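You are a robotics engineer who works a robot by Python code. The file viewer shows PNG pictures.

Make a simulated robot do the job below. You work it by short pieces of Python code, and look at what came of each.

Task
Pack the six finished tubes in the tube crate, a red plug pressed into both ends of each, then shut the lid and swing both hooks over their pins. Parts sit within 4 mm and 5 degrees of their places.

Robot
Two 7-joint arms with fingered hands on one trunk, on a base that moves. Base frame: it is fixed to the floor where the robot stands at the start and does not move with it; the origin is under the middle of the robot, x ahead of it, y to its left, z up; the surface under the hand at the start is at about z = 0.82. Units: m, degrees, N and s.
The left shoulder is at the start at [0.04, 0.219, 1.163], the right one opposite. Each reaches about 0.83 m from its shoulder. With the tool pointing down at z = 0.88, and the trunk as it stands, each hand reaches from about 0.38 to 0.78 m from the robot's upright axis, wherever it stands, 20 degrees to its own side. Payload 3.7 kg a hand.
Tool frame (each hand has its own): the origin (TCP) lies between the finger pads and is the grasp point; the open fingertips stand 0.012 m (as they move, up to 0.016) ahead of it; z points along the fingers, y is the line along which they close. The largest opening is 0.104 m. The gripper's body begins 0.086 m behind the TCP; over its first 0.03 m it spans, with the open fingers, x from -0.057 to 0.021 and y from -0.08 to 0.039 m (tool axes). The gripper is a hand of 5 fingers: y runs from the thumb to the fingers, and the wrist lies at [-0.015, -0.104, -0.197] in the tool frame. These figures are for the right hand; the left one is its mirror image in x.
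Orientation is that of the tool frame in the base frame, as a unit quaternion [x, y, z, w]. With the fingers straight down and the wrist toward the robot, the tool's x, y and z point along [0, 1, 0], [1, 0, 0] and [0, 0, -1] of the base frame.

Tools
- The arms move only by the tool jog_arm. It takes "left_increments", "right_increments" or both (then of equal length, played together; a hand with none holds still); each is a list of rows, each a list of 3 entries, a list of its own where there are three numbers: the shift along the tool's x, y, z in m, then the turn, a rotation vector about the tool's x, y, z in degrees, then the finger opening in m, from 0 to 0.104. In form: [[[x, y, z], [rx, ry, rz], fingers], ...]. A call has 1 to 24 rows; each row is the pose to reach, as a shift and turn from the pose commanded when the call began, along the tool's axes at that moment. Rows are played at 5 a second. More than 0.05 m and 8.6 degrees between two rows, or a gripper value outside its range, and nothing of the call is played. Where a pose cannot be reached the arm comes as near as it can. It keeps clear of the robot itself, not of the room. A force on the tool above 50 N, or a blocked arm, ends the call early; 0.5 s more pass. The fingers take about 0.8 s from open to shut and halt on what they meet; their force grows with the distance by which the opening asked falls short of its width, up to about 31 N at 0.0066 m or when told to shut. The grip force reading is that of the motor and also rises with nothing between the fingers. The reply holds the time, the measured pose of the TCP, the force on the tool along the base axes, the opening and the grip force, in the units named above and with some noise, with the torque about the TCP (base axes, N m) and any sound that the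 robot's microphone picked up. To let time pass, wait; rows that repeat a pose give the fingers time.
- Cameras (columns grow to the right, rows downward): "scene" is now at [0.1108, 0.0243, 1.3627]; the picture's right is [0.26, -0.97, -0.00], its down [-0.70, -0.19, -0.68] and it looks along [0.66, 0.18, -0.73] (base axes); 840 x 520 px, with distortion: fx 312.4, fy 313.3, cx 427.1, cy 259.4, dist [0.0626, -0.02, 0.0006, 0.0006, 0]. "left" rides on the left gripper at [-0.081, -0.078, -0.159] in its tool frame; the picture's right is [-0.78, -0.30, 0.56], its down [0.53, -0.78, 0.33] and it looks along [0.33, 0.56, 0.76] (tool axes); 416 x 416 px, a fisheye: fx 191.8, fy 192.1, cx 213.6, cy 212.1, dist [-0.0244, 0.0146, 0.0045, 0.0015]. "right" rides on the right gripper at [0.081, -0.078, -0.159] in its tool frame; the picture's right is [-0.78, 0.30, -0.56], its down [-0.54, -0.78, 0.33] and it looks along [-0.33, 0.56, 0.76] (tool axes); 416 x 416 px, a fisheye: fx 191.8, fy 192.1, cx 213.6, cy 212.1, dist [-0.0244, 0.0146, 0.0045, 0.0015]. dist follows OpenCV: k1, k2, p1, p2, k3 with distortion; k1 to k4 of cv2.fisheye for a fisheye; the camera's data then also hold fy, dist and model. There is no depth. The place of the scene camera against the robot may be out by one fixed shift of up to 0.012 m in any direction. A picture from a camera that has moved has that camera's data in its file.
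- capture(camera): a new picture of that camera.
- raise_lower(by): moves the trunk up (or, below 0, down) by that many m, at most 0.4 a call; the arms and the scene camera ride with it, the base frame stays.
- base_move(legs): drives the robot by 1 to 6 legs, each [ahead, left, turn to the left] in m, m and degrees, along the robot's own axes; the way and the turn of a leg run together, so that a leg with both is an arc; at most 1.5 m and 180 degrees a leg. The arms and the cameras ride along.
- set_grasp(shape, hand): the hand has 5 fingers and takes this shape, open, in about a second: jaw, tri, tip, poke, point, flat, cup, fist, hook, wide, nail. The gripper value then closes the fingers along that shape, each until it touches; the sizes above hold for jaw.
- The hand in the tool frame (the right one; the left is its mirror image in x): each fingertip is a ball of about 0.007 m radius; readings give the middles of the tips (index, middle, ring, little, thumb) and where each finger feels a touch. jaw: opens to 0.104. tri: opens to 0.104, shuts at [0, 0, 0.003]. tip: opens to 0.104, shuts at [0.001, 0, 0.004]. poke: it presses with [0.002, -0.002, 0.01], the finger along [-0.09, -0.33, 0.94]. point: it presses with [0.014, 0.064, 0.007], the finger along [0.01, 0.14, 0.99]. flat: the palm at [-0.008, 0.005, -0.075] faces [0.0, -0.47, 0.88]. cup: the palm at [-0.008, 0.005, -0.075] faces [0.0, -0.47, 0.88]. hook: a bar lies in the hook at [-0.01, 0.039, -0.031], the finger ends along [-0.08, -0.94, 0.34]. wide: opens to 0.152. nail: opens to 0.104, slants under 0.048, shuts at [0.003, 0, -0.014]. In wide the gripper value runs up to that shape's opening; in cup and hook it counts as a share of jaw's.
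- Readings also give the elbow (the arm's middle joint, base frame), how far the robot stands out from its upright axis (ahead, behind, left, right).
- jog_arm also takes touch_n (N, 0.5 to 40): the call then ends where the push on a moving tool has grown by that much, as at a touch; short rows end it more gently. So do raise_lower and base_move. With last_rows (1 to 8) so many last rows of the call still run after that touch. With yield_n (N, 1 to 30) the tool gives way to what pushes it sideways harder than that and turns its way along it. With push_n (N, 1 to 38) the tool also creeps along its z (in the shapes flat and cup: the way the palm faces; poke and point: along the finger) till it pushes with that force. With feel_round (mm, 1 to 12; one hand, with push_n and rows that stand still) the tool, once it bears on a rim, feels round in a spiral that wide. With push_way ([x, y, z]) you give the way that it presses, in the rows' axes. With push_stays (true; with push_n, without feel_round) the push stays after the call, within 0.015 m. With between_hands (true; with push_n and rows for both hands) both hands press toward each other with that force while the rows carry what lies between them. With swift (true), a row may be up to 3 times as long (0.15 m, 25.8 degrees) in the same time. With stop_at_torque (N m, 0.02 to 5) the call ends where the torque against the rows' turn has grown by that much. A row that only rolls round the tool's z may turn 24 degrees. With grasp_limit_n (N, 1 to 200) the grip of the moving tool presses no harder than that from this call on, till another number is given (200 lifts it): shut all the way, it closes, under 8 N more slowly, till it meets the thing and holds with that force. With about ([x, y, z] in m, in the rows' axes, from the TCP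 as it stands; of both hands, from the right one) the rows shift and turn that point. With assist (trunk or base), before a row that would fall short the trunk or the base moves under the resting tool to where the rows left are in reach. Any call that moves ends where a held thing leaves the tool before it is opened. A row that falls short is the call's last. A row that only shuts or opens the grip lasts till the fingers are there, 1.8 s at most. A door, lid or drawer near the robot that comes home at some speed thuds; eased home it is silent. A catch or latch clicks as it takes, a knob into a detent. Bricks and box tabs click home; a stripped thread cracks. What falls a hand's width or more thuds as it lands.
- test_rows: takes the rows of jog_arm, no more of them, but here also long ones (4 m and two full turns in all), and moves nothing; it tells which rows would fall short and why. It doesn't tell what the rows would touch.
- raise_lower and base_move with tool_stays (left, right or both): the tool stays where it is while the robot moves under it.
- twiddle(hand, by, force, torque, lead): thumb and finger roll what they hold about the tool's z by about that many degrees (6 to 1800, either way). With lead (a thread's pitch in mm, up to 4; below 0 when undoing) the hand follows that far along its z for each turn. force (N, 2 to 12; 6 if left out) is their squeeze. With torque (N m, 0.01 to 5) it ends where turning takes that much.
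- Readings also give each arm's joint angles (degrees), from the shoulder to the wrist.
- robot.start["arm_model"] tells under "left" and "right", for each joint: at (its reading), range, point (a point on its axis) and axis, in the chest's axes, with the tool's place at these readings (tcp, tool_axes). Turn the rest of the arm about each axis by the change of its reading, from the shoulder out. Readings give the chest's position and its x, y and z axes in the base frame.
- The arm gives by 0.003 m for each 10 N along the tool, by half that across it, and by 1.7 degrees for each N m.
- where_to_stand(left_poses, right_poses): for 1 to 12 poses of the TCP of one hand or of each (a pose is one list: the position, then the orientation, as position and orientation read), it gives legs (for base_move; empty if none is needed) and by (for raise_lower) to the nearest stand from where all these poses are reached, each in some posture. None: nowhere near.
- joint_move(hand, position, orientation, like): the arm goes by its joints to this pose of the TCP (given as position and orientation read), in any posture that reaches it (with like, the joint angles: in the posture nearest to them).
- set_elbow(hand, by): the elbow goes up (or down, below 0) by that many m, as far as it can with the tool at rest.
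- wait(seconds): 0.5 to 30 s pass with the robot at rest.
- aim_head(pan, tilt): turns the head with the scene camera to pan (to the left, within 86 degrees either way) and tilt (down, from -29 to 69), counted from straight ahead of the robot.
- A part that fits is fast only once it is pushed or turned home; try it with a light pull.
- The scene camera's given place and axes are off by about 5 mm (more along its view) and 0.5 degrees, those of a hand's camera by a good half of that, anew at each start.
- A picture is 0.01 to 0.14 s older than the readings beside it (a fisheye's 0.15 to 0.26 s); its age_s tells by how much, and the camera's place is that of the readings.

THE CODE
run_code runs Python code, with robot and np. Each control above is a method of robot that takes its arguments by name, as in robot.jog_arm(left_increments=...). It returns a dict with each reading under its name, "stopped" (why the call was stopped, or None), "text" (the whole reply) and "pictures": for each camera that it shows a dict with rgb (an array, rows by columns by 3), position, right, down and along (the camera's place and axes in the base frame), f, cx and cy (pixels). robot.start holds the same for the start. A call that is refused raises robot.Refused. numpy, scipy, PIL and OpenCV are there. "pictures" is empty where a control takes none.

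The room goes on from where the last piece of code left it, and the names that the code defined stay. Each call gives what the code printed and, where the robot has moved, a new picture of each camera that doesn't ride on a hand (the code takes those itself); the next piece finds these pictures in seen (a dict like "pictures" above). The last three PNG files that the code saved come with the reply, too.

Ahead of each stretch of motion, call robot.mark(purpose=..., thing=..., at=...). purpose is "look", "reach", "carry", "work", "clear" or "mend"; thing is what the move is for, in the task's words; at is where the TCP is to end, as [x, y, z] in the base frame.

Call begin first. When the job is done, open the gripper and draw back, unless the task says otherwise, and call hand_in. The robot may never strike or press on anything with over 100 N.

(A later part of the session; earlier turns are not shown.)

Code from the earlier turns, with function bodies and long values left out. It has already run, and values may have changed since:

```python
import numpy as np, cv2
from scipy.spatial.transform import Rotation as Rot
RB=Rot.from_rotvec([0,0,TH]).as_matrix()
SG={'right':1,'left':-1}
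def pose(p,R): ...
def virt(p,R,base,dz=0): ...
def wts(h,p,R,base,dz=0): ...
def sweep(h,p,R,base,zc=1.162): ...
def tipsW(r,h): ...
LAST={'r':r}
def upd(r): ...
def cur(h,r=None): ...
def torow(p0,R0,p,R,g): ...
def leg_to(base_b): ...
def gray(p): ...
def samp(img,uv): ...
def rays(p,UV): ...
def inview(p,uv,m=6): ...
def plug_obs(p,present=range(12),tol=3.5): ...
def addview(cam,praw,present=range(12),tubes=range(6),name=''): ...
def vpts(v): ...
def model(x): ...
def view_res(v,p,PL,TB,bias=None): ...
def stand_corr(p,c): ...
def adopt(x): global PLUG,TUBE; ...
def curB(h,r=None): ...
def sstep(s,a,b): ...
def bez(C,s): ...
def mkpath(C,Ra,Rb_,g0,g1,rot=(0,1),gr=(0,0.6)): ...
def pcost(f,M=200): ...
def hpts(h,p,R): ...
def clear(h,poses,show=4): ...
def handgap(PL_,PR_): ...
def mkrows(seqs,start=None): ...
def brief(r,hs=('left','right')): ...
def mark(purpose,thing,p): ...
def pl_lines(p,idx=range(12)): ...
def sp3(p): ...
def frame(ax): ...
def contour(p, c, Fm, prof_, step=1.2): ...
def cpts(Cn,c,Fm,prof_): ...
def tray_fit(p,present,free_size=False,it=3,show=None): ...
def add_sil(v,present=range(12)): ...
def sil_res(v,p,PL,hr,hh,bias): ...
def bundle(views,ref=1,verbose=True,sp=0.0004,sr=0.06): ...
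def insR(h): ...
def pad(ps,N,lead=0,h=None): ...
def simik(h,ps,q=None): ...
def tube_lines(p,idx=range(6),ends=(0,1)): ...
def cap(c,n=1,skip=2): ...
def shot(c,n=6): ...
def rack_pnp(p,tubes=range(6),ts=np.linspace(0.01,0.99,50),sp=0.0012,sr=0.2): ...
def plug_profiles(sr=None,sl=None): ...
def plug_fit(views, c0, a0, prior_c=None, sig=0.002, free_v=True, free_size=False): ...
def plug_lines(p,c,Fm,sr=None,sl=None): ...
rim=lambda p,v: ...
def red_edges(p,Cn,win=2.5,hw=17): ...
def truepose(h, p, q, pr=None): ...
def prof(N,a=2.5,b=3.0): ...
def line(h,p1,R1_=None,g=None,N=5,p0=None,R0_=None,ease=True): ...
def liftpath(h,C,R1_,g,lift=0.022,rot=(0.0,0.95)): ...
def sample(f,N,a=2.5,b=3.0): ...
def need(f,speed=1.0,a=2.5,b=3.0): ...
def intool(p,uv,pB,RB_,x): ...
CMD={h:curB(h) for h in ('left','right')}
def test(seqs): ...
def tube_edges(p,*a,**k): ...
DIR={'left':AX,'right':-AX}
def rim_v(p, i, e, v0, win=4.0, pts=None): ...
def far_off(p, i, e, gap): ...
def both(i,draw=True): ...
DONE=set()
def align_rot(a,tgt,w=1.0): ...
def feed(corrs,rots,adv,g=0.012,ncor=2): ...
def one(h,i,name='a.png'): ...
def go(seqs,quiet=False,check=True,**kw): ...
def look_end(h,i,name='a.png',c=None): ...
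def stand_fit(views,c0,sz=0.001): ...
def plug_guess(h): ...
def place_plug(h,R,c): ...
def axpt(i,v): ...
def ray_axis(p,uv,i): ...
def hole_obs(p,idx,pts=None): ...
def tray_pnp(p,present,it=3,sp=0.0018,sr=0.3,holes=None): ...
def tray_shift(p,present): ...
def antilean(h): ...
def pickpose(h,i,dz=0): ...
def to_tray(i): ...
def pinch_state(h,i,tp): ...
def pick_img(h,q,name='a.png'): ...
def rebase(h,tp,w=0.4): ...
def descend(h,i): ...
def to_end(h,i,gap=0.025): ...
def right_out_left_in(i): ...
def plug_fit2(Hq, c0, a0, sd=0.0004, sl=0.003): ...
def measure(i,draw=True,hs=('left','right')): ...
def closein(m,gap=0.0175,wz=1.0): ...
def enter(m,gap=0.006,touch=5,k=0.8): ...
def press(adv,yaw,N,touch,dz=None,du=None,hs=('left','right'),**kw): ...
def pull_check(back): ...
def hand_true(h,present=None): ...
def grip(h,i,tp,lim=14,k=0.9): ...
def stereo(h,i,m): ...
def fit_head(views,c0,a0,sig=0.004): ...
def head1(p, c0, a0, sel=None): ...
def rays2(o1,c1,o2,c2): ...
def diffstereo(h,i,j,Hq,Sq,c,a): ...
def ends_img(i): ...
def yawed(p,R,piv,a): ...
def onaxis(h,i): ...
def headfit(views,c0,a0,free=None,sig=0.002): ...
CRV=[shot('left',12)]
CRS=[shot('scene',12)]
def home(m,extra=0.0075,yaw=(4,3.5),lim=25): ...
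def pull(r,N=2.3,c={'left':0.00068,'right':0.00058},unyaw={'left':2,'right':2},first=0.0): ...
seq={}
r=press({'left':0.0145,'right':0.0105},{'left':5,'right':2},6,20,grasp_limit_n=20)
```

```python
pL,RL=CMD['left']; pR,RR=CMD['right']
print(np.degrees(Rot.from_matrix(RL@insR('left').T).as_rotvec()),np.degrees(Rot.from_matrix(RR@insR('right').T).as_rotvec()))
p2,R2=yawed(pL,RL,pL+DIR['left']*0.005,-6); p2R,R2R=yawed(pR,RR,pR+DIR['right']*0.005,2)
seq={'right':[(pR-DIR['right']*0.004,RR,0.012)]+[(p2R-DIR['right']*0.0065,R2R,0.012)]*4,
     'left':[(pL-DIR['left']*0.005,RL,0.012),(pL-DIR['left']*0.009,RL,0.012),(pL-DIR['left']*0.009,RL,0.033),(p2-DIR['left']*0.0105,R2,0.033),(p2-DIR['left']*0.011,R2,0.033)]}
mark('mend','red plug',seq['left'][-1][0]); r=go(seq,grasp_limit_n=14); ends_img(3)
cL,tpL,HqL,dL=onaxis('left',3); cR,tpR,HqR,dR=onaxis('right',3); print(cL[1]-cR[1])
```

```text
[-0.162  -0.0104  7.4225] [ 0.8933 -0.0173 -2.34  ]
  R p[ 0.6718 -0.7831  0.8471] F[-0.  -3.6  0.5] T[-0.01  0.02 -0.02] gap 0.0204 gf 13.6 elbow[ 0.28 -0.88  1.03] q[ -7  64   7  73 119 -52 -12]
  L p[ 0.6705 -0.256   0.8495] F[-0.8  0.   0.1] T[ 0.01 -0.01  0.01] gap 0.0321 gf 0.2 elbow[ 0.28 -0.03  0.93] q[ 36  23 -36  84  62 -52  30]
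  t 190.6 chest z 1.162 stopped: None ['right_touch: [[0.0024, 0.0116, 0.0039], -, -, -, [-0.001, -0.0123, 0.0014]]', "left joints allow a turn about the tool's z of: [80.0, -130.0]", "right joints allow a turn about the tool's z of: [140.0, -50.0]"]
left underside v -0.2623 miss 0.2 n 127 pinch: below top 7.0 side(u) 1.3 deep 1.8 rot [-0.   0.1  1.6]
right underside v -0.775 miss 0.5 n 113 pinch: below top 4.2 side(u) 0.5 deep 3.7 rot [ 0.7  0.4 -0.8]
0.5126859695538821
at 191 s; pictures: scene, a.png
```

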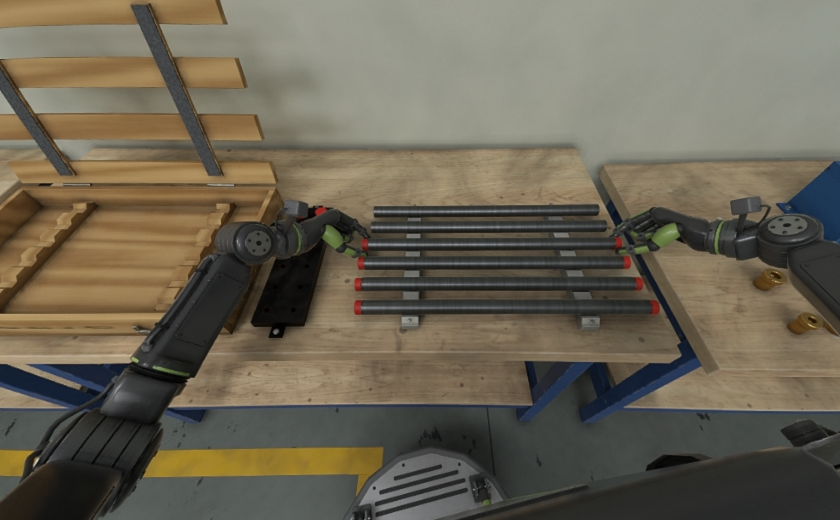

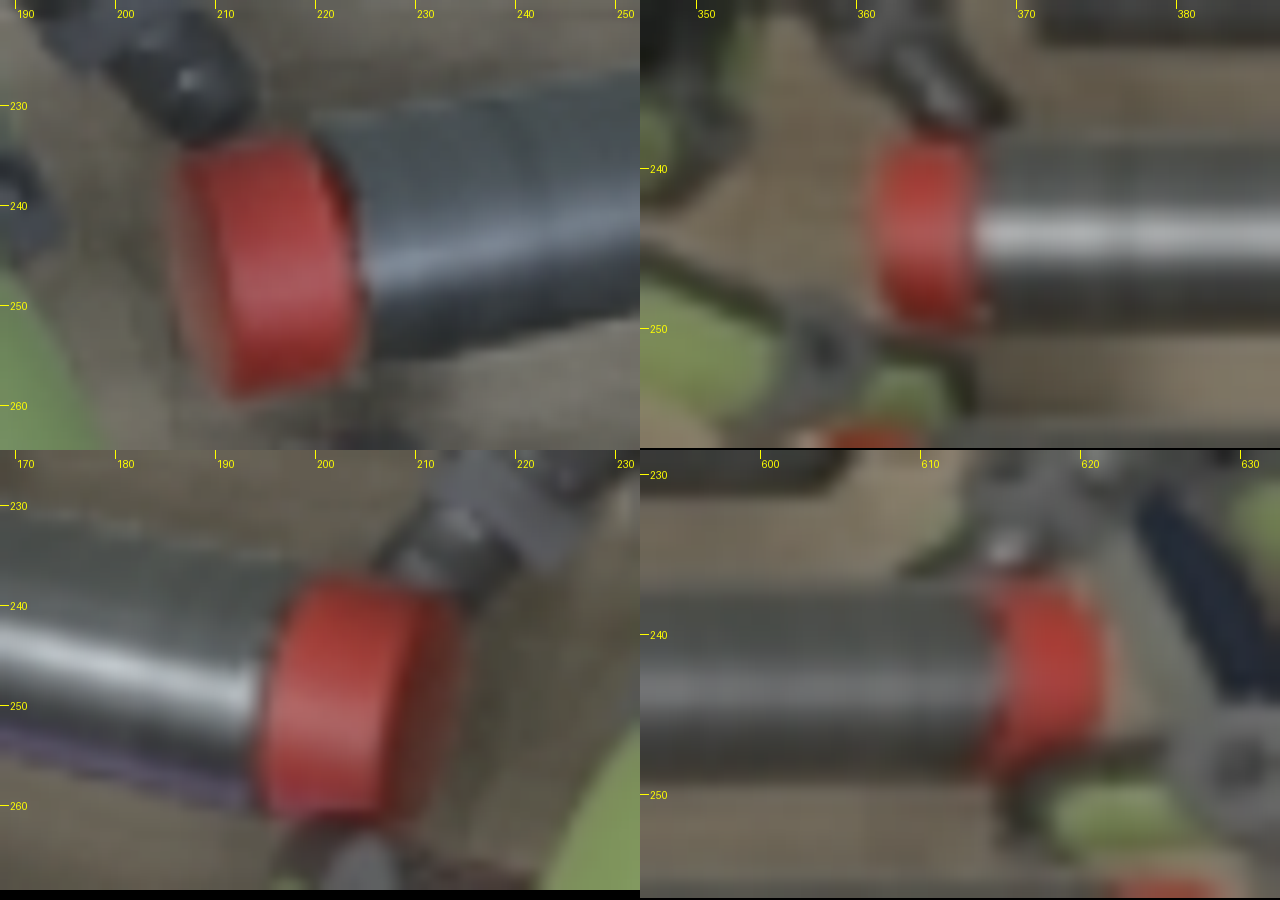

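```python
pL,RL=CMD['left']; p1=pL-DIR['left']*0.003+[-0.0008,0,-0.0008]; p1,R1_=yawed(p1,RL,p1+DIR['left']*0.005,-1)
mark('mend','red plug',p1); r=go({'left':[(p1,R1_,0.029),(p1,R1_,0.012),(p1,R1_,0.012)]},grasp_limit_n=25)
cL,tpL,HqL,dL=onaxis('left',3); print(r['left_fingertips'][::4])
if 2<dL@DIR['left']*1000<6.2:
    mark('work','red plug',CMD['left'][0]+DIR['left']*0.012)
    r=press({'left':0.0125,'right':0.0085},{'left':2.5,'right':2},6,20,grasp_limit_n=25); print(r['left_fingertips'][::4])
ends_img(3)
```

```text
L p[ 0.6701 -0.252   0.8476] F[ 2.4  1.  -0.2] T[ 0.03 -0.03  0.05] gap 0.0178 gf 25.1 elbow[ 0.28 -0.03  0.93] q[ 36  23 -36  83  64 -52  28]
  t 192.3 chest z 1.162 stopped: None ['left_mean force: [1.32, 0.74, -0.12]', 'left_touch: [[-0.001, 0.0133, 0.0039], -, -, -, [-0.0008, -0.0112, 0.0025]]', 'right_mean force: [-0.34, -3.29, 0.33]', 'right_touch: [[0.0022, 0.0121, 0.0037], -, -, -, [-0.0006, -0.0121, 0.002]]', "left joints allow a turn about the tool's z of: [80.0, -130.0]"]
left underside v -0.262 miss 0.3 n 120 pinch: below top 3.3 side(u) 0.5 deep 3.6 rot [ 0.1 -0.1  0.7]
[[-0.001, 0.0173, 0.0044], [-0.0013, -0.0161, 0.0017]]
  L p[ 0.6716 -0.2555  0.8472] F[-3.2 17.1  0.6] T[0.05 0.07 0.06] gap 0.0175 gf 25.2 elbow[ 0.28 -0.03  0.93] q[ 35  23 -36  85  59 -51  33]
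  R p[ 0.6709 -0.7789  0.8474] F[ -0.1 -16.6  -0.8] T[-0.05  0.08 -0.11] gap 0.018 gf 25.2 elbow[ 0.27 -0.89  1.03] q[-11  65   9  77 118 -48  -9]
  t 194.0 chest z 1.1629 stopped: None ['left_touch: [[-0.0003, 0.0126, 0.0041], -, -, -, [0.0016, -0.0108, 0.0021]]', 'right_touch: [[0.0004, 0.013, 0.0029], -, -, -, [-0.0038, -0.0116, 0.0006]]', "left joints allow a turn about the tool's z of: [80.0, -130.0]", "right joints allow a turn about the tool's z of: [140.0, -60.0]"]
[[0.0, 0.0164, 0.0038], [0.0037, -0.0158, 0.0019]]
at 194 s; pictures: scene, a.png
```

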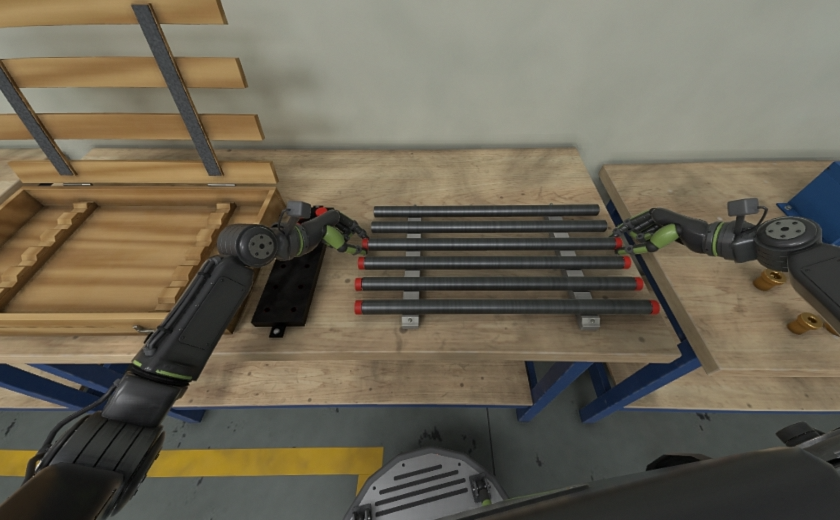

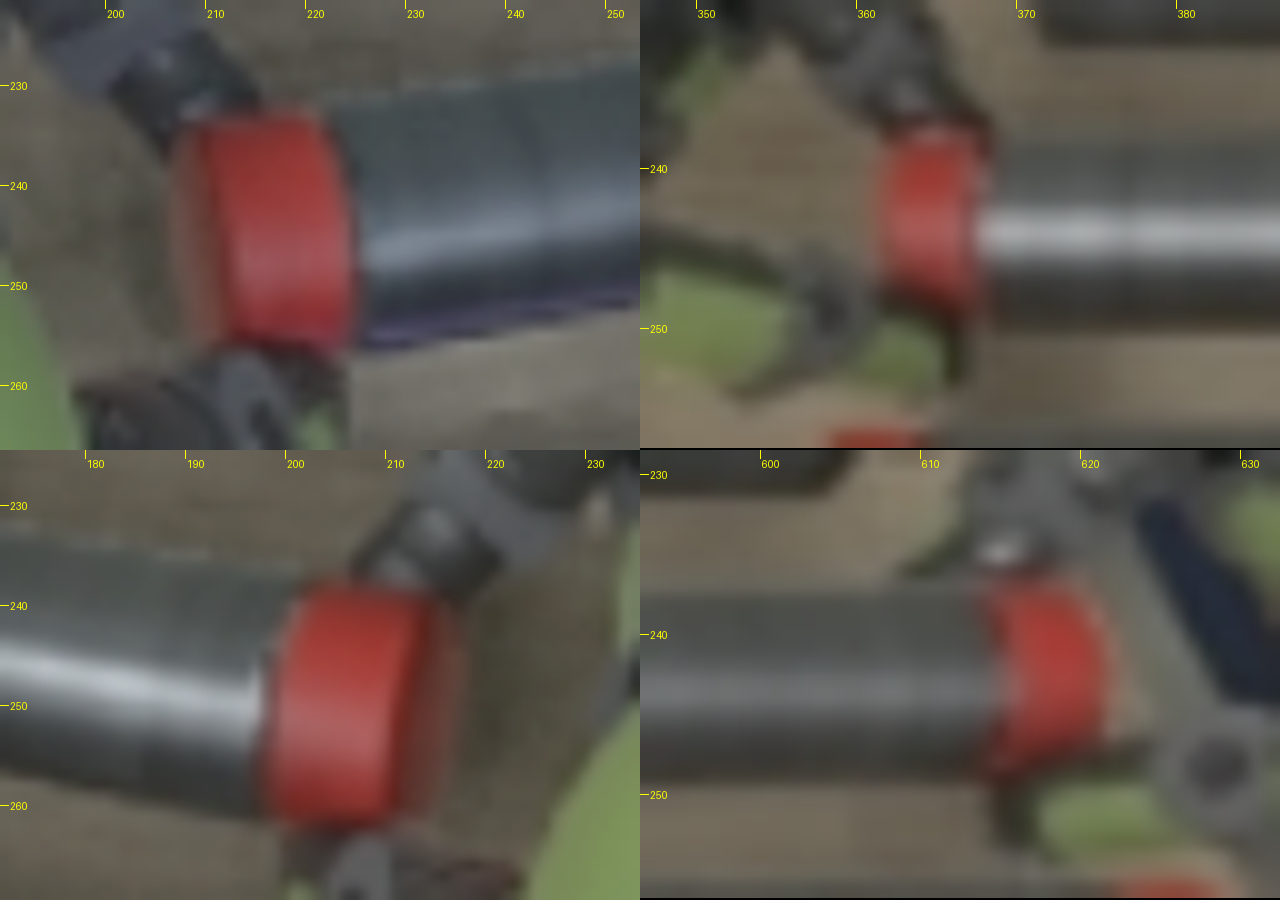

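```python
DONE.add(3)
def unload_rows(r,N=-1.0,c={'left':0.00068,'right':0.00062},unyaw={'left':1.5,'right':1.5},ss=(0.55,1)):
    seq={}
    for h in ('left','right'):
        F=abs((RB.T@np.array(r[h+'_wrist_force']))[1]); b=(F+N)*c[h]; p0,R0_=CMD[h]; seq[h]=[]
        for s in ss:
            p_,R_=yawed(p0,R0_,p0+DIR[h]*0.005,SG[h]*unyaw[h]*s); seq[h].append((p_-DIR[h]*b*s,R_,0.012))
    return seq
def after(pre,fn):
    sv=dict(CMD)
    for h in pre: CMD[h]=pre[h][-1][:2]
    try: s=fn()
    finally: CMD.update(sv)
    return {h:pre[h]+s[h] for h in s}
pre=unload_rows(r); seq=after(pre,lambda:to_tray(4)); print(len(seq['right']))
if len(seq['right'])<=24:
    print(test(seq)); mark('reach','red plug',seq['right'][-1][0]); r=go(seq)
    q,tp,n=hand_true('right'); print(n,pinch_state('right',4,tp))
```

```text
24
every row is in reach
  L p[0.7288 0.0161 0.9952] F[-0.6 -0.3  0.6] T[-0.04 -0.   -0.03] gap 0.035 gf 0.0 elbow[0.3  0.07 1.08] q[ 66  42 -56  88  37 -61 -19]
  R p[ 0.7205 -0.1448  0.8749] F[-0.7 -0.3 -0.6] T[0.   0.   0.03] gap 0.0383 gf 0.1 elbow[ 0.48 -0.54  1.01] q[ 60   2 -61  61  64 -41 -76]
  t 200.5 chest z 1.1634 stopped: None ["left joints allow a turn about the tool's z of: [100.0, -180.0]", "right joints allow a turn about the tool's z of: [50.0, -60.0]"]
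(186, {0: [-0.0, 0.0], 1: [0.1, -0.1], 2: [0.1, -0.2], 3: [0.5, 0.3], 6: [-0.1, -0.0], 7: [-0.0, -0.1], 8: [0.0, 0.2], 9: [0.2, 0.1]}) deep 3.1 side -1.4 below top -21.8 rot [ 0.3  0.2 -0.1]
at 200 s; pictures: scene
```

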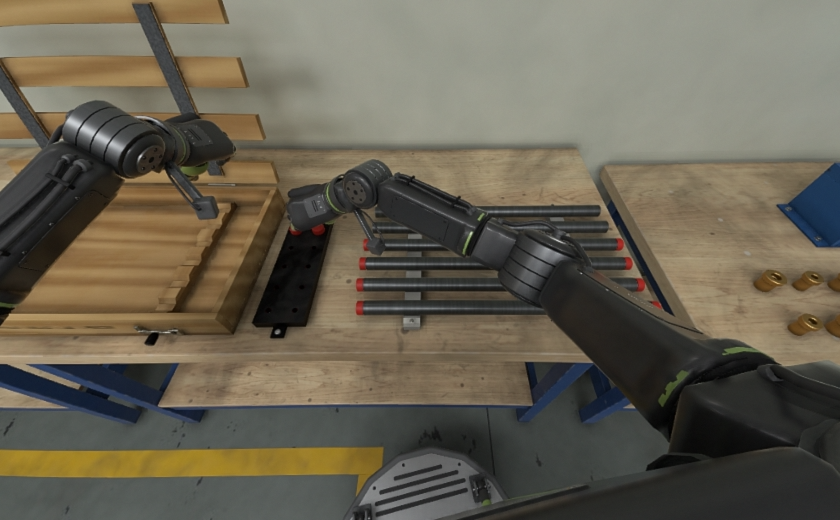

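```python
CRV.append(shot('left',12)); CRS.append(shot('scene',12))
q,tp=descend('right',4)
d=tp[0]-pickpose('right',4)[0]; print(d)
if np.abs(d).max()<0.0045 and LAST['r']['stopped'] is None:
    q=grip('right',4,tp)
pick_img('right',q)
seq=right_out_left_in(4); print(test(seq))
```

```text
above: (189, {0: [-0.1, 0.0], 1: [0.0, -0.1], 2: [0.1, -0.1], 3: [0.5, 0.4], 6: [-0.1, -0.0], 7: [-0.0, -0.1], 8: [0.0, 0.2], 9: [0.3, 0.1]}) deep 3.0 side -1.4 below top -21.8 rot [ 0.3  0.2 -0.1] true-read [0.1 1.6 2. ] true-cmd [ 1.  -1.3  0.8]
  R p[ 0.7194 -0.1415  0.8502] F[-0.4  0.5  0.5] T[ 0.03 -0.01 -0.01] gap 0.0369 gf 0.0 elbow[ 0.48 -0.53  1.  ] q[ 58   1 -62  58  65 -38 -79]
  t 201.7 chest z 1.1634 stopped: None ['right_touch: [[0.0026, 0.0279, 0.0124], -, -, -, -]', "right joints allow a turn about the tool's z of: [50.0, -60.0]"]
down: (71, {0: [-0.1, 0.1], 1: [0.0, -0.2], 2: [0.0, -0.0], 3: [0.4, 0.0], 6: [-0.3, -0.1], 7: [0.1, -0.1], 8: [0.1, 0.2], 9: [0.3, 0.1]}) deep 2.1 side 1.0 below top 2.6 rot [ 0.1  0.  -0.1]
[-0.001   0.0006  0.0024]
  R p[ 0.7193 -0.1429  0.8481] F[-0.5 -0.8  2.7] T[ 0.04 -0.06  0.02] gap 0.0255 gf 10.3 elbow[ 0.48 -0.53  1.  ] q[ 58   1 -61  57  65 -38 -80]
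  t 203.0 chest z 1.1634 stopped: None ['left_mean force: [0.13, -0.03, -0.17]', 'right_mean force: [0.0, -0.83, 3.23]', 'right_touch: [[0.0019, 0.0122, 0.0051], -, -, -, [0.0009, -0.0136, 0.0038]]', "right joints allow a turn about the tool's z of: [50.0, -50.0]"]
shut: (53, {0: [-0.1, 0.0], 1: [0.0, -0.1], 2: [0.0, -0.0], 3: [0.4, -0.0], 6: [-0.2, -0.1], 7: [0.0, 0.2], 8: [0.1, 0.0], 9: [0.2, 0.1]}) deep 1.5 side -0.8 below top 5.7 rot [ 0.1 -0.3 -0. ] [[0.0009, 0.0173, 0.0034], [0.0004, -0.0188, 0.0024]]
[-0.0143  0.039   0.192 ] 0.1964691255108093 (array([0.0051, 0.0002, 0.0057]), array([0.7108, 0.001 , 0.7033]))
every row is in reach
at 203 s; pictures: scene, a.png
```

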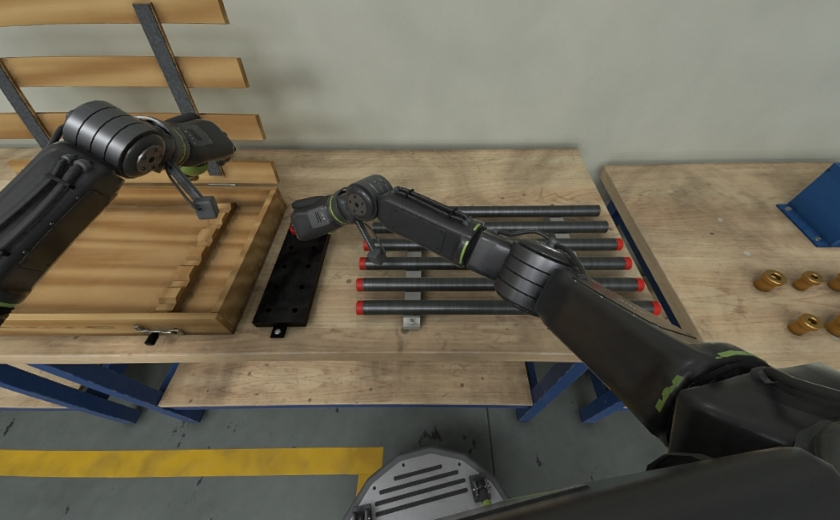

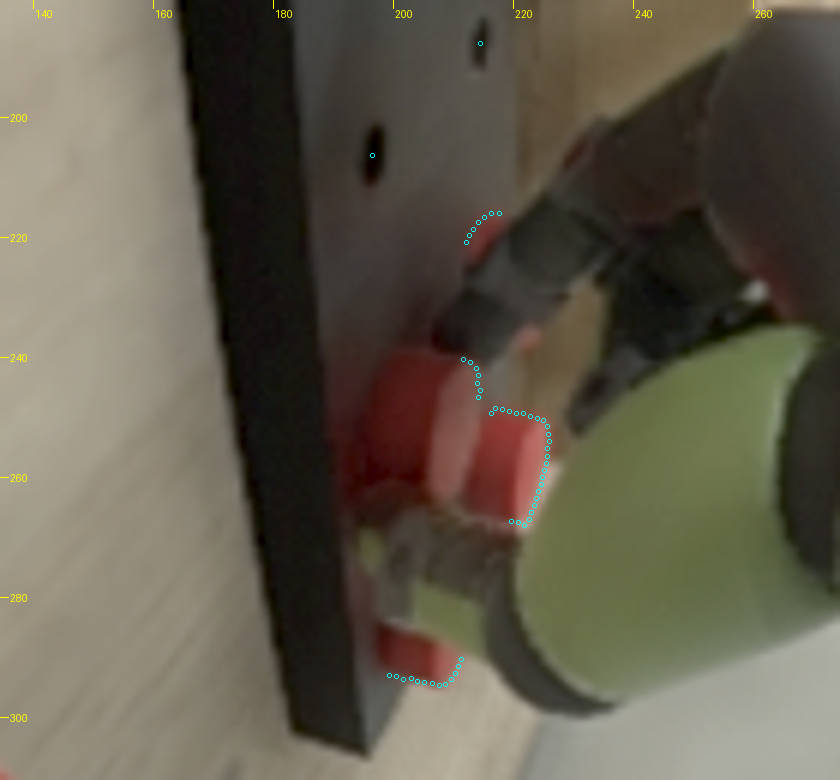

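```python
mark('carry','red plug',seq['right'][-1][0]); r=go(seq)
assert r['stopped'] is None and r['right_finger_gap']>0.018
q,tp=descend('left',10)
d=tp[0]-pickpose('left',10)[0]; print(d)
if np.abs(d).max()<0.0045 and LAST['r']['stopped'] is None:
    q=grip('left',10,tp)
pick_img('left',q)
ps=to_end('left',4); print(test({'left':ps}))
```

```text
R p[ 0.723  -0.8097  0.8506] F[-0.2  0.9  0.3] T[ 0.01 -0.01 -0.01] gap 0.022 gf 6.1 elbow[ 0.34 -0.86  1.02] q[ 19  62 -10  53 116 -61 -18]
  L p[ 0.721  -0.0946  0.8717] F[ 0.2 -0.6 -0.6] T[0.01 0.02 0.  ] gap 0.035 gf 0.0 elbow[0.32 0.02 1.01] q[ 54  31 -63  90  15 -60  -1]
  t 208.5 chest z 1.1598 stopped: None ['right_touch: [[0.0014, 0.0122, 0.004], -, -, -, [0.0002, -0.0129, 0.0026]]', "left joints allow a turn about the tool's z of: [110.0, -150.0]", "right joints allow a turn about the tool's z of: [110.0, -20.0]"]
above: (137, {1: [0.2, 0.1], 2: [-0.0, -0.2], 4: [-0.2, 0.2], 7: [-0.1, -0.1], 8: [-0.0, -0.0], 9: [-0.2, 0.1]}) deep 2.1 side 0.1 below top -17.4 rot [0.2 0.5 0.1] true-read [-1.2 -0.6  0.8] true-cmd [-0.  -0.6 -3.6]
  L p[ 0.7198 -0.0923  0.8503] F[-0.1  0.4  0.2] T[-0.    0.03  0.01] gap 0.034 gf 0.0 elbow[0.32 0.01 1.  ] q[ 52  31 -64  88  13 -58   0]
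  t 209.8 chest z 1.1598 stopped: None ['right_touch: [[0.0006, 0.0127, 0.003], -, -, -, [0.0011, -0.0131, 0.0028]]', "left joints allow a turn about the tool's z of: [110.0, -140.0]"]
down: (79, {1: [-0.0, 0.0], 2: [0.1, -0.0], 3: [-0.7, -0.0], 4: [-0.4, -0.2], 7: [-0.0, -0.2], 8: [-0.1, 0.2], 9: [-0.1, 0.2]}) deep 5.9 side -2.3 below top 3.8 rot [0.3 0.4 0. ]
[-0.0002  0.0039  0.0012]
  L p[ 0.7203 -0.0956  0.8485] F[0.6 0.4 0.9] T[-0.01 -0.04 -0.03] gap 0.0208 gf 6.3 elbow[0.32 0.01 1.  ] q[ 52  31 -64  88  12 -58   1]
  t 211.0 chest z 1.1598 stopped: None ['left_mean force: [0.5, -0.04, 0.45]', 'left_touch: [[-0.0001, 0.0124, 0.0039], -, -, -, [-0.0002, -0.0118, 0.003]]', 'right_mean force: [-0.56, 0.29, -0.38]', 'right_touch: [[0.0003, 0.012, 0.0029], -, -, -, [0.0007, -0.0127, 0.0028]]', "left joints allow a turn about the tool's z of: [110.0, -140.0]"]
shut: (67, {1: [0.0, 0.0], 2: [-0.0, 0.1], 3: [-0.7, -0.2], 4: [-0.2, 0.3], 7: [0.1, -0.1], 8: [-0.1, 0.0], 9: [-0.3, 0.6]}) deep 3.7 side 0.7 below top 5.9 rot [0.2 0.3 0.1] [[0.0005, 0.0164, 0.0034], [0.0008, -0.0172, 0.0028]]
[0.0087 0.0335 0.1939] 0.1969818998018439 (array([-0.0065, -0.0012,  0.004 ]), array([-0.7072,  0.0067,  0.707 ]))
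every row is in reach
at 211 s; pictures: scene, a.png
```

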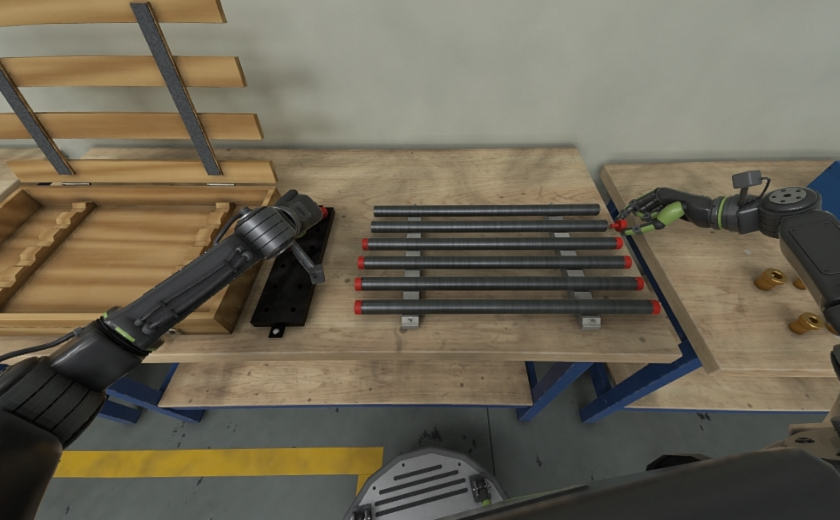

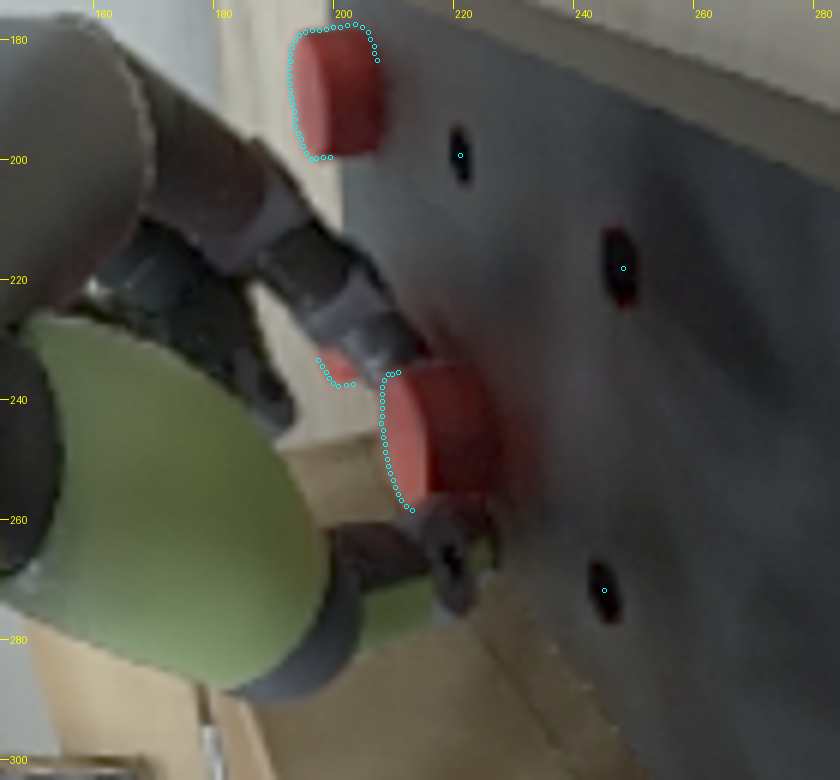

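```python
mark('carry','red plug',ps[-1][0]); r=go({'left':ps}); m=measure(4,draw=False); m0=m
Sq=rack_pnp(shot('scene',8))[0]
for h in m: f=m[h]['f']; X=diffstereo(h,4,3,m[h]['H'],Sq,f['c'],f['a'])
if all(np.abs(m[h]['tip']).max()<5 and 0.018<m[h]['gap']<0.032 and m[h]['f']['n']>80 for h in m):
    r=closein(m)
m=measure(4)
Sq=rack_pnp(shot('scene',8))[0]
for h in m: f=m[h]['f']; X=diffstereo(h,4,3,m[h]['H'],Sq,f['c'],f['a'])
```

```text
L p[ 0.721  -0.2323  0.8499] F[-0.  -0.2  0.1] T[0.02 0.02 0.03] gap 0.0209 gf 6.6 elbow[ 0.32 -0.05  0.95] q[ 44  17 -32  66  69 -54  15]
  t 214.9 chest z 1.1613 stopped: None ['left_touch: [[0.0008, 0.0112, 0.004], -, -, -, [0.0002, -0.0118, 0.0024]]', 'right_touch: [[0.0006, 0.0115, 0.0032], -, -, -, [-0.0006, -0.0127, 0.003]]', "left joints allow a turn about the tool's z of: [50.0, -100.0]"]
left: edges 151 y [ 0.7 -0.6 -2.8] held [0.9 0.5] tip [0.9 0.4] ax [ 0.4 -0.3] | fit head [0.2 0.1] tip [ 0.2 -0.3] ax [ 0.1 -1.7] shift [-0.6  0.2 -0.4] | face -0.2621 gap 20.2 n 101
right: edges 102 y [ 0.2 -2.7 -0.9] held [-0.6  1.1] tip [-0.5  1.1] ax [ 0.1 -0.1] | fit head [-1.3  0.6] tip [-1.1  0.2] ax [ 1.  -1.8] shift [-0.8 -0.5 -0.5] | face -0.7753 gap 27.0 n 98
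ref [ 0.6698 -0.2618  0.8513] 0.4 scene shift [ 1.8 -7.5 -0.5] held [ 0.72   -0.2421  0.851 ] [ 0.3  0.  -0.3] miss 2.9 (160, 25, 108, 15) dist 0.1974 0.197
ref [ 0.6715 -0.7753  0.8513] 0.1 scene shift [-1.  -2.9  1.3] held [ 0.7205 -0.802   0.851 ] [-1.2 -0.  -0.3] miss 0.0 (159, 31, 107, 20) dist 0.1974 0.1965
  L p[ 0.7209 -0.2363  0.8495] F[-0.6  0.5 -0.6] T[0.   0.   0.01] gap 0.0209 gf 6.0 elbow[ 0.32 -0.05  0.95] q[ 43  16 -32  66  70 -53  14]
  R p[ 0.724  -0.7985  0.8484] F[-0.6 -0.2 -0.3] T[-0.04 -0.    0.01] gap 0.0237 gf 6.3 elbow[ 0.35 -0.86  1.02] q[ 20  61 -10  54 116 -60 -19]
  t 216.0 chest z 1.1613 stopped: None ['left_touch: [[0.0003, 0.0124, 0.004], -, -, -, [-0.0001, -0.0122, 0.0027]]', 'right_touch: [[-0.0004, 0.0119, 0.0031], -, -, -, [0.0002, -0.0134, 0.0029]]', "left joints allow a turn about the tool's z of: [50.0, -100.0]", "right joints allow a turn about the tool's z of: [110.0, -20.0]"]
left: edges 152 y [ 0.3  0.9 -1. ] held [ 0.7 -1.3] tip [ 0.7 -1.1] ax [0.4 0.8] | fit head [ 0.  -1.7] tip [-0. -2.] ax [ 0.1 -1.1] shift [-0.7  0.3 -0.4] | face -0.2613 gap 16.9 n 90
right: edges 105 y [-0.2 -1.1 -1.4] held [ 0.4 -0.9] tip [ 0.2 -0.7] ax [-0.9  0.9] | fit head [-0.5 -1.4] tip [-0.4 -1.7] ax [-0.1 -1.4] shift [-0.8 -0.5 -0.6] | face -0.7760 gap 16.0 n 96
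ref [ 0.6698 -0.261   0.8513] 0.4 scene shift [0. 0. 0.] held [ 0.7245 -0.2483  0.8392] [  4.8   0.  -12.1] miss 2.9 (163, 0, 95, 16) dist 0.2091 0.197
ref [ 0.6715 -0.776   0.8513] 0.2 scene shift [-0.4 -2.3  1.4] held [ 0.7212 -0.7917  0.8493] [-0.4 -0.  -2. ] miss 0.1 (159, 31, 101, 20) dist 0.1971 0.1965
at 216 s; pictures: scene, a.png
```

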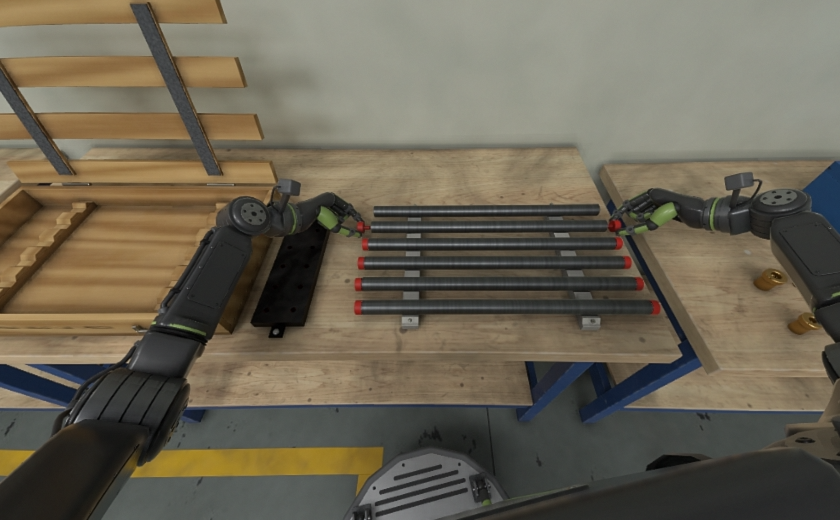

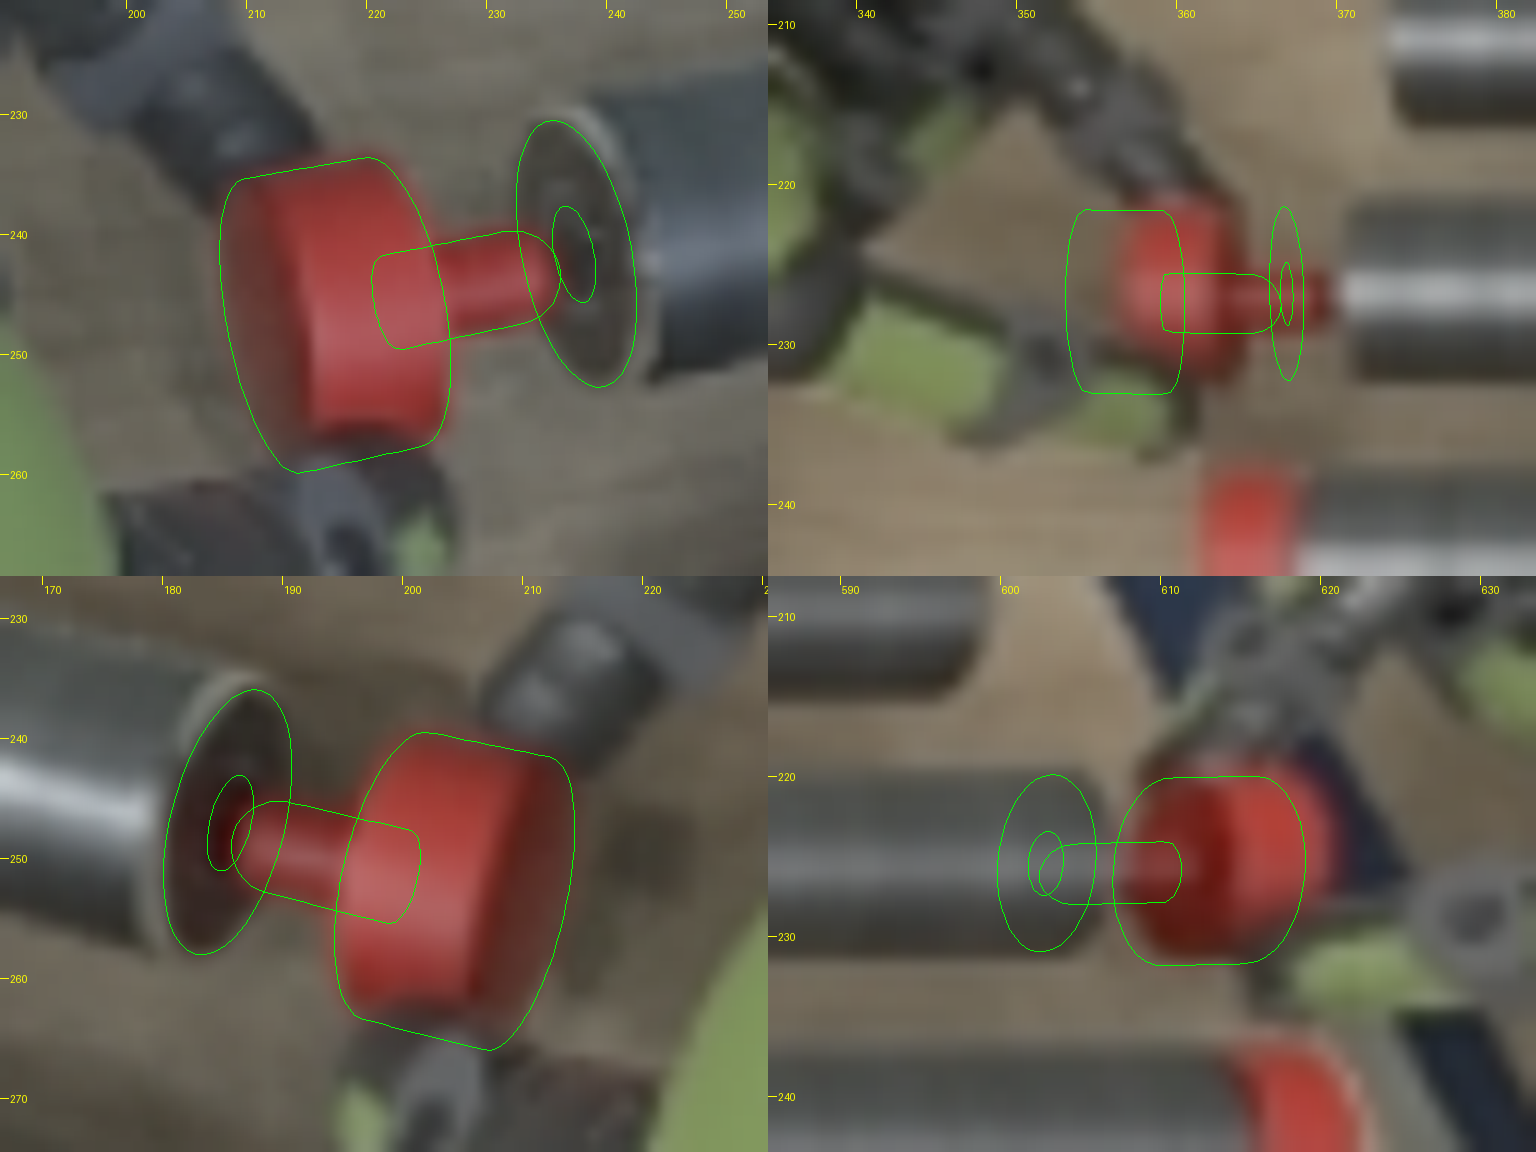

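```python
def enter(m,gap=0.007,touch=4.5,k=0.75,yaw=1.5):
    seq={}
    for h in m:
        o=m[h]['tip']; c=np.array([-o[0],0,-o[1]])/1000*k; d=max(m[h]['gap']-gap,0); p0,R0_=CMD[h]; seq[h]=[]
        for s in (max(0,(m[h]['gap']-0.017)/d),0.3,0.55,0.78,0.97,1.0):
            p_,R_=yawed(p0,R0_,p0+DIR[h]*0.005,-SG[h]*yaw*max(0,(s-0.3)/0.7)); seq[h].append((p_+c+DIR[h]*d*s,R_,0.012))
    mark('work','red plug',seq['right'][-1][0])
    return go(seq,touch_n=touch)
r=enter(m); m=measure(4)
```

```text
L p[ 0.7204 -0.2405  0.8511] F[ 0.1  3.1 -0.4] T[ 0.03 -0.03  0.  ] gap 0.0222 gf 11.4 elbow[ 0.32 -0.05  0.95] q[ 43  16 -32  68  68 -53  17]
  R p[ 0.7236 -0.7935  0.8497] F[-1.  -2.6 -0.1] T[0.02 0.01 0.04] gap 0.0215 gf 10.1 elbow[ 0.34 -0.86  1.02] q[ 18  62 -10  57 116 -58 -16]
  t 217.6 chest z 1.1613 stopped: stopped in row 6 (left hand): the force on the tool changed by as much as was asked; the commanded pose now lies on the row's line, as far along as the tool got ['left_touch: [[-0.0012, 0.0122, 0.0041], -, -, -, [0.0008, -0.0124, 0.0029]]', 'right_touch: [[-0.0001, 0.0117, 0.0035], -, -, -, [-0.0011, -0.0141, 0.0028]]', "left joints allow a turn about the tool's z of: [50.0, -100.0]", "right joints allow a turn about the tool's z of: [110.0, -30.0]", "stopped in row 6 (left hand): the force on the tool changed by as much as was asked; the commanded pose now lies on the row's line, as far along as the tool got"]
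left: edges 150 y [ 0.1 -0.3 -0.9] held [0.4 0.7] tip [0.7 0.9] ax [1.5 0.6] | fit head [-0.2  0.1] tip [-0.3  0. ] ax [-0.1 -0.5] shift [-0.6  0.7 -0.6] | face -0.2616 gap 13.4 n 95
right: edges 137 y [ 0.3 -2.6 -0.8] held [1.3 1.4] tip [1.4 1.6] ax [0.  0.8] | fit head [-0.2  0.5] tip [-0.5  0.3] ax [-2.  -0.7] shift [-1.5 -0.7 -0.9] | face -0.7750 gap 10.4 n 77
at 218 s; pictures: scene, a.png
```

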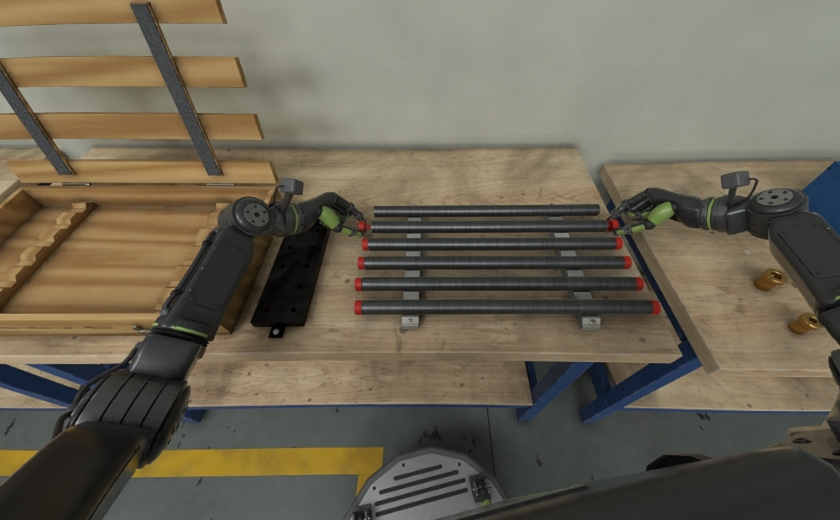

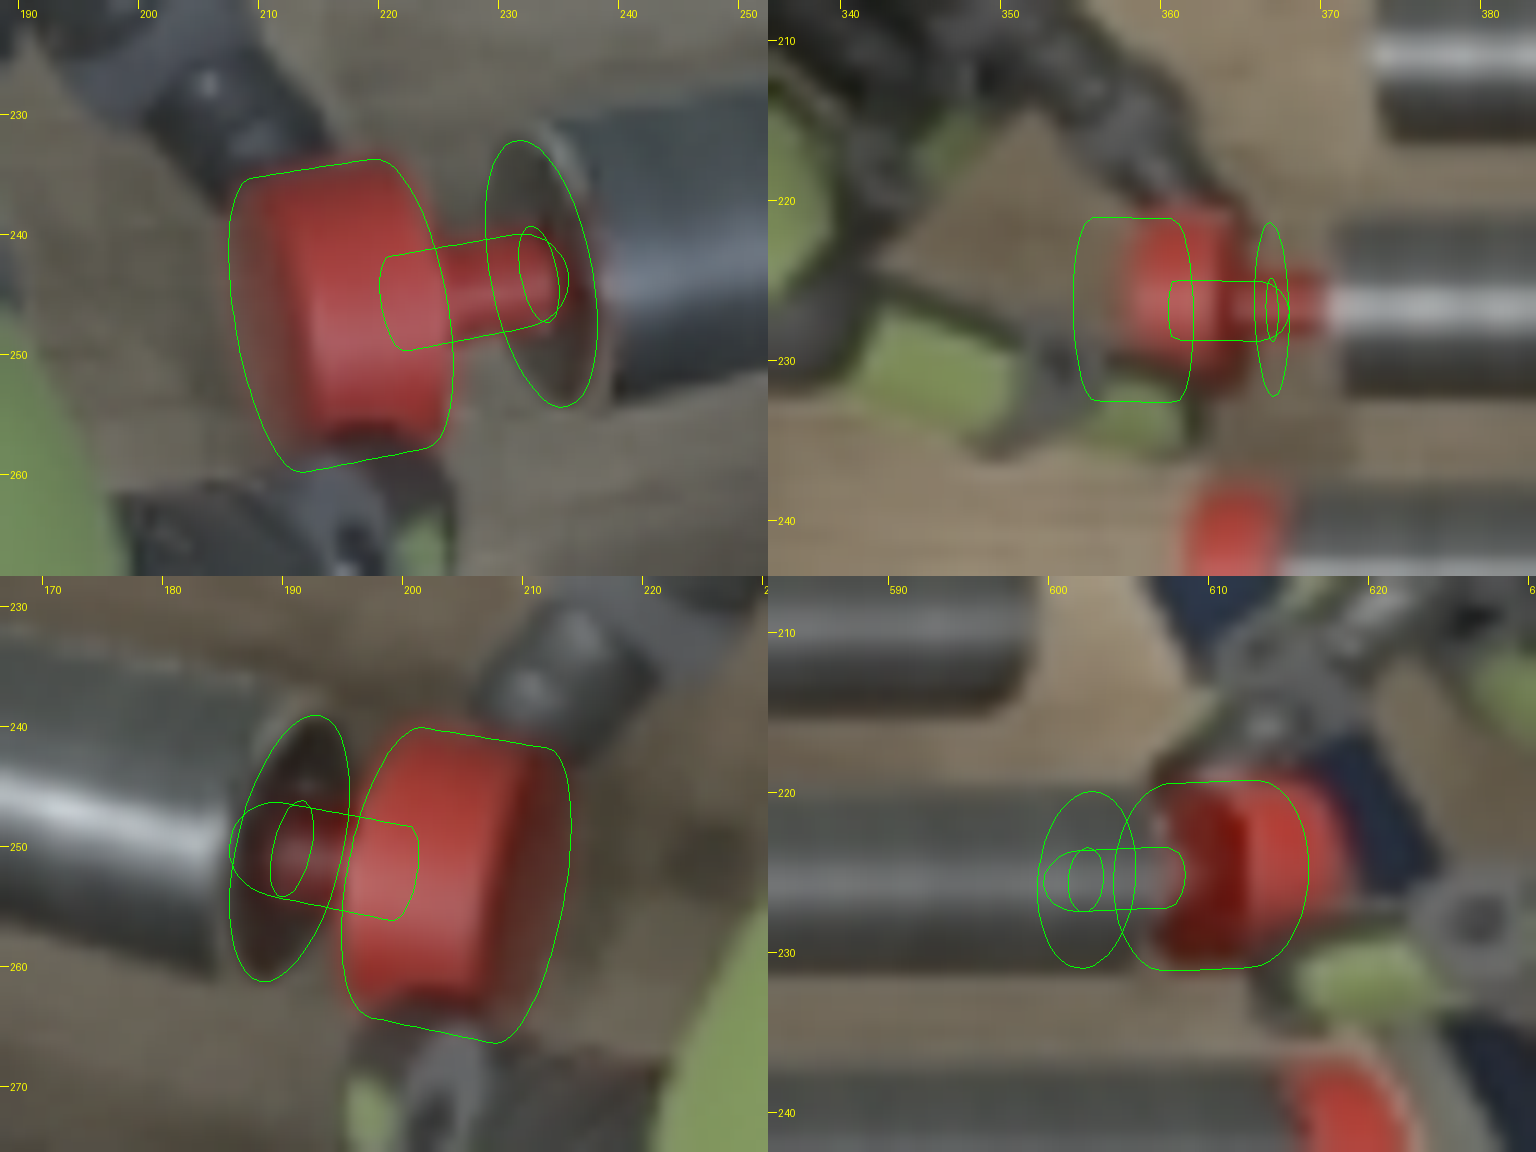

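```python
p0,R0_=CMD['left']; c=np.array([0.0,0,-0.0017])
seq={'left':[(p0+c*w+DIR['left']*a,R0_,0.012) for w,a in ((0.7,-0.0018),(1,-0.001),(1,0.0015),(1,0.004),(1,0.0045))]}
mark('mend','red plug',seq['left'][-1][0]); r=go(seq,touch_n=4.5); m=measure(4)
```

```text
L p[ 0.7209 -0.2443  0.8488] F[0.1 3.3 0.2] T[-0.03 -0.03  0.01] gap 0.0219 gf 14.3 elbow[ 0.32 -0.05  0.95] q[ 42  16 -33  68  67 -52  18]
  t 219.1 chest z 1.1613 stopped: None ['left_touch: [[0.0005, 0.012, 0.0034], -, -, -, [0.0011, -0.0116, 0.0035]]', 'right_touch: [[0.0, 0.0114, 0.0044], -, -, -, [-0.0011, -0.0149, 0.0024]]', "left joints allow a turn about the tool's z of: [50.0, -100.0]"]
left: edges 144 y [ 0.6  0.7 -2.1] held [ 1.3 -2.1] tip [ 1.6 -2. ] ax [1.9 0.7] | fit head [ 0.8 -2.7] tip [ 1.2 -2.6] ax [1.9 0.3] shift [-0.4  0.9 -0.5] | face -0.2616 gap 8.6 n 71
right: edges 123 y [ 0.1 -3.6 -1.7] held [1.2 1.5] tip [1.3 1.7] ax [0.5 0.9] | fit head [-0.4  0.5] tip [-0.7  0.5] ax [-1.5 -0.3] shift [-1.5 -0.8 -1. ] | face -0.7749 gap 10.8 n 73
at 219 s; pictures: scene, a.png
```

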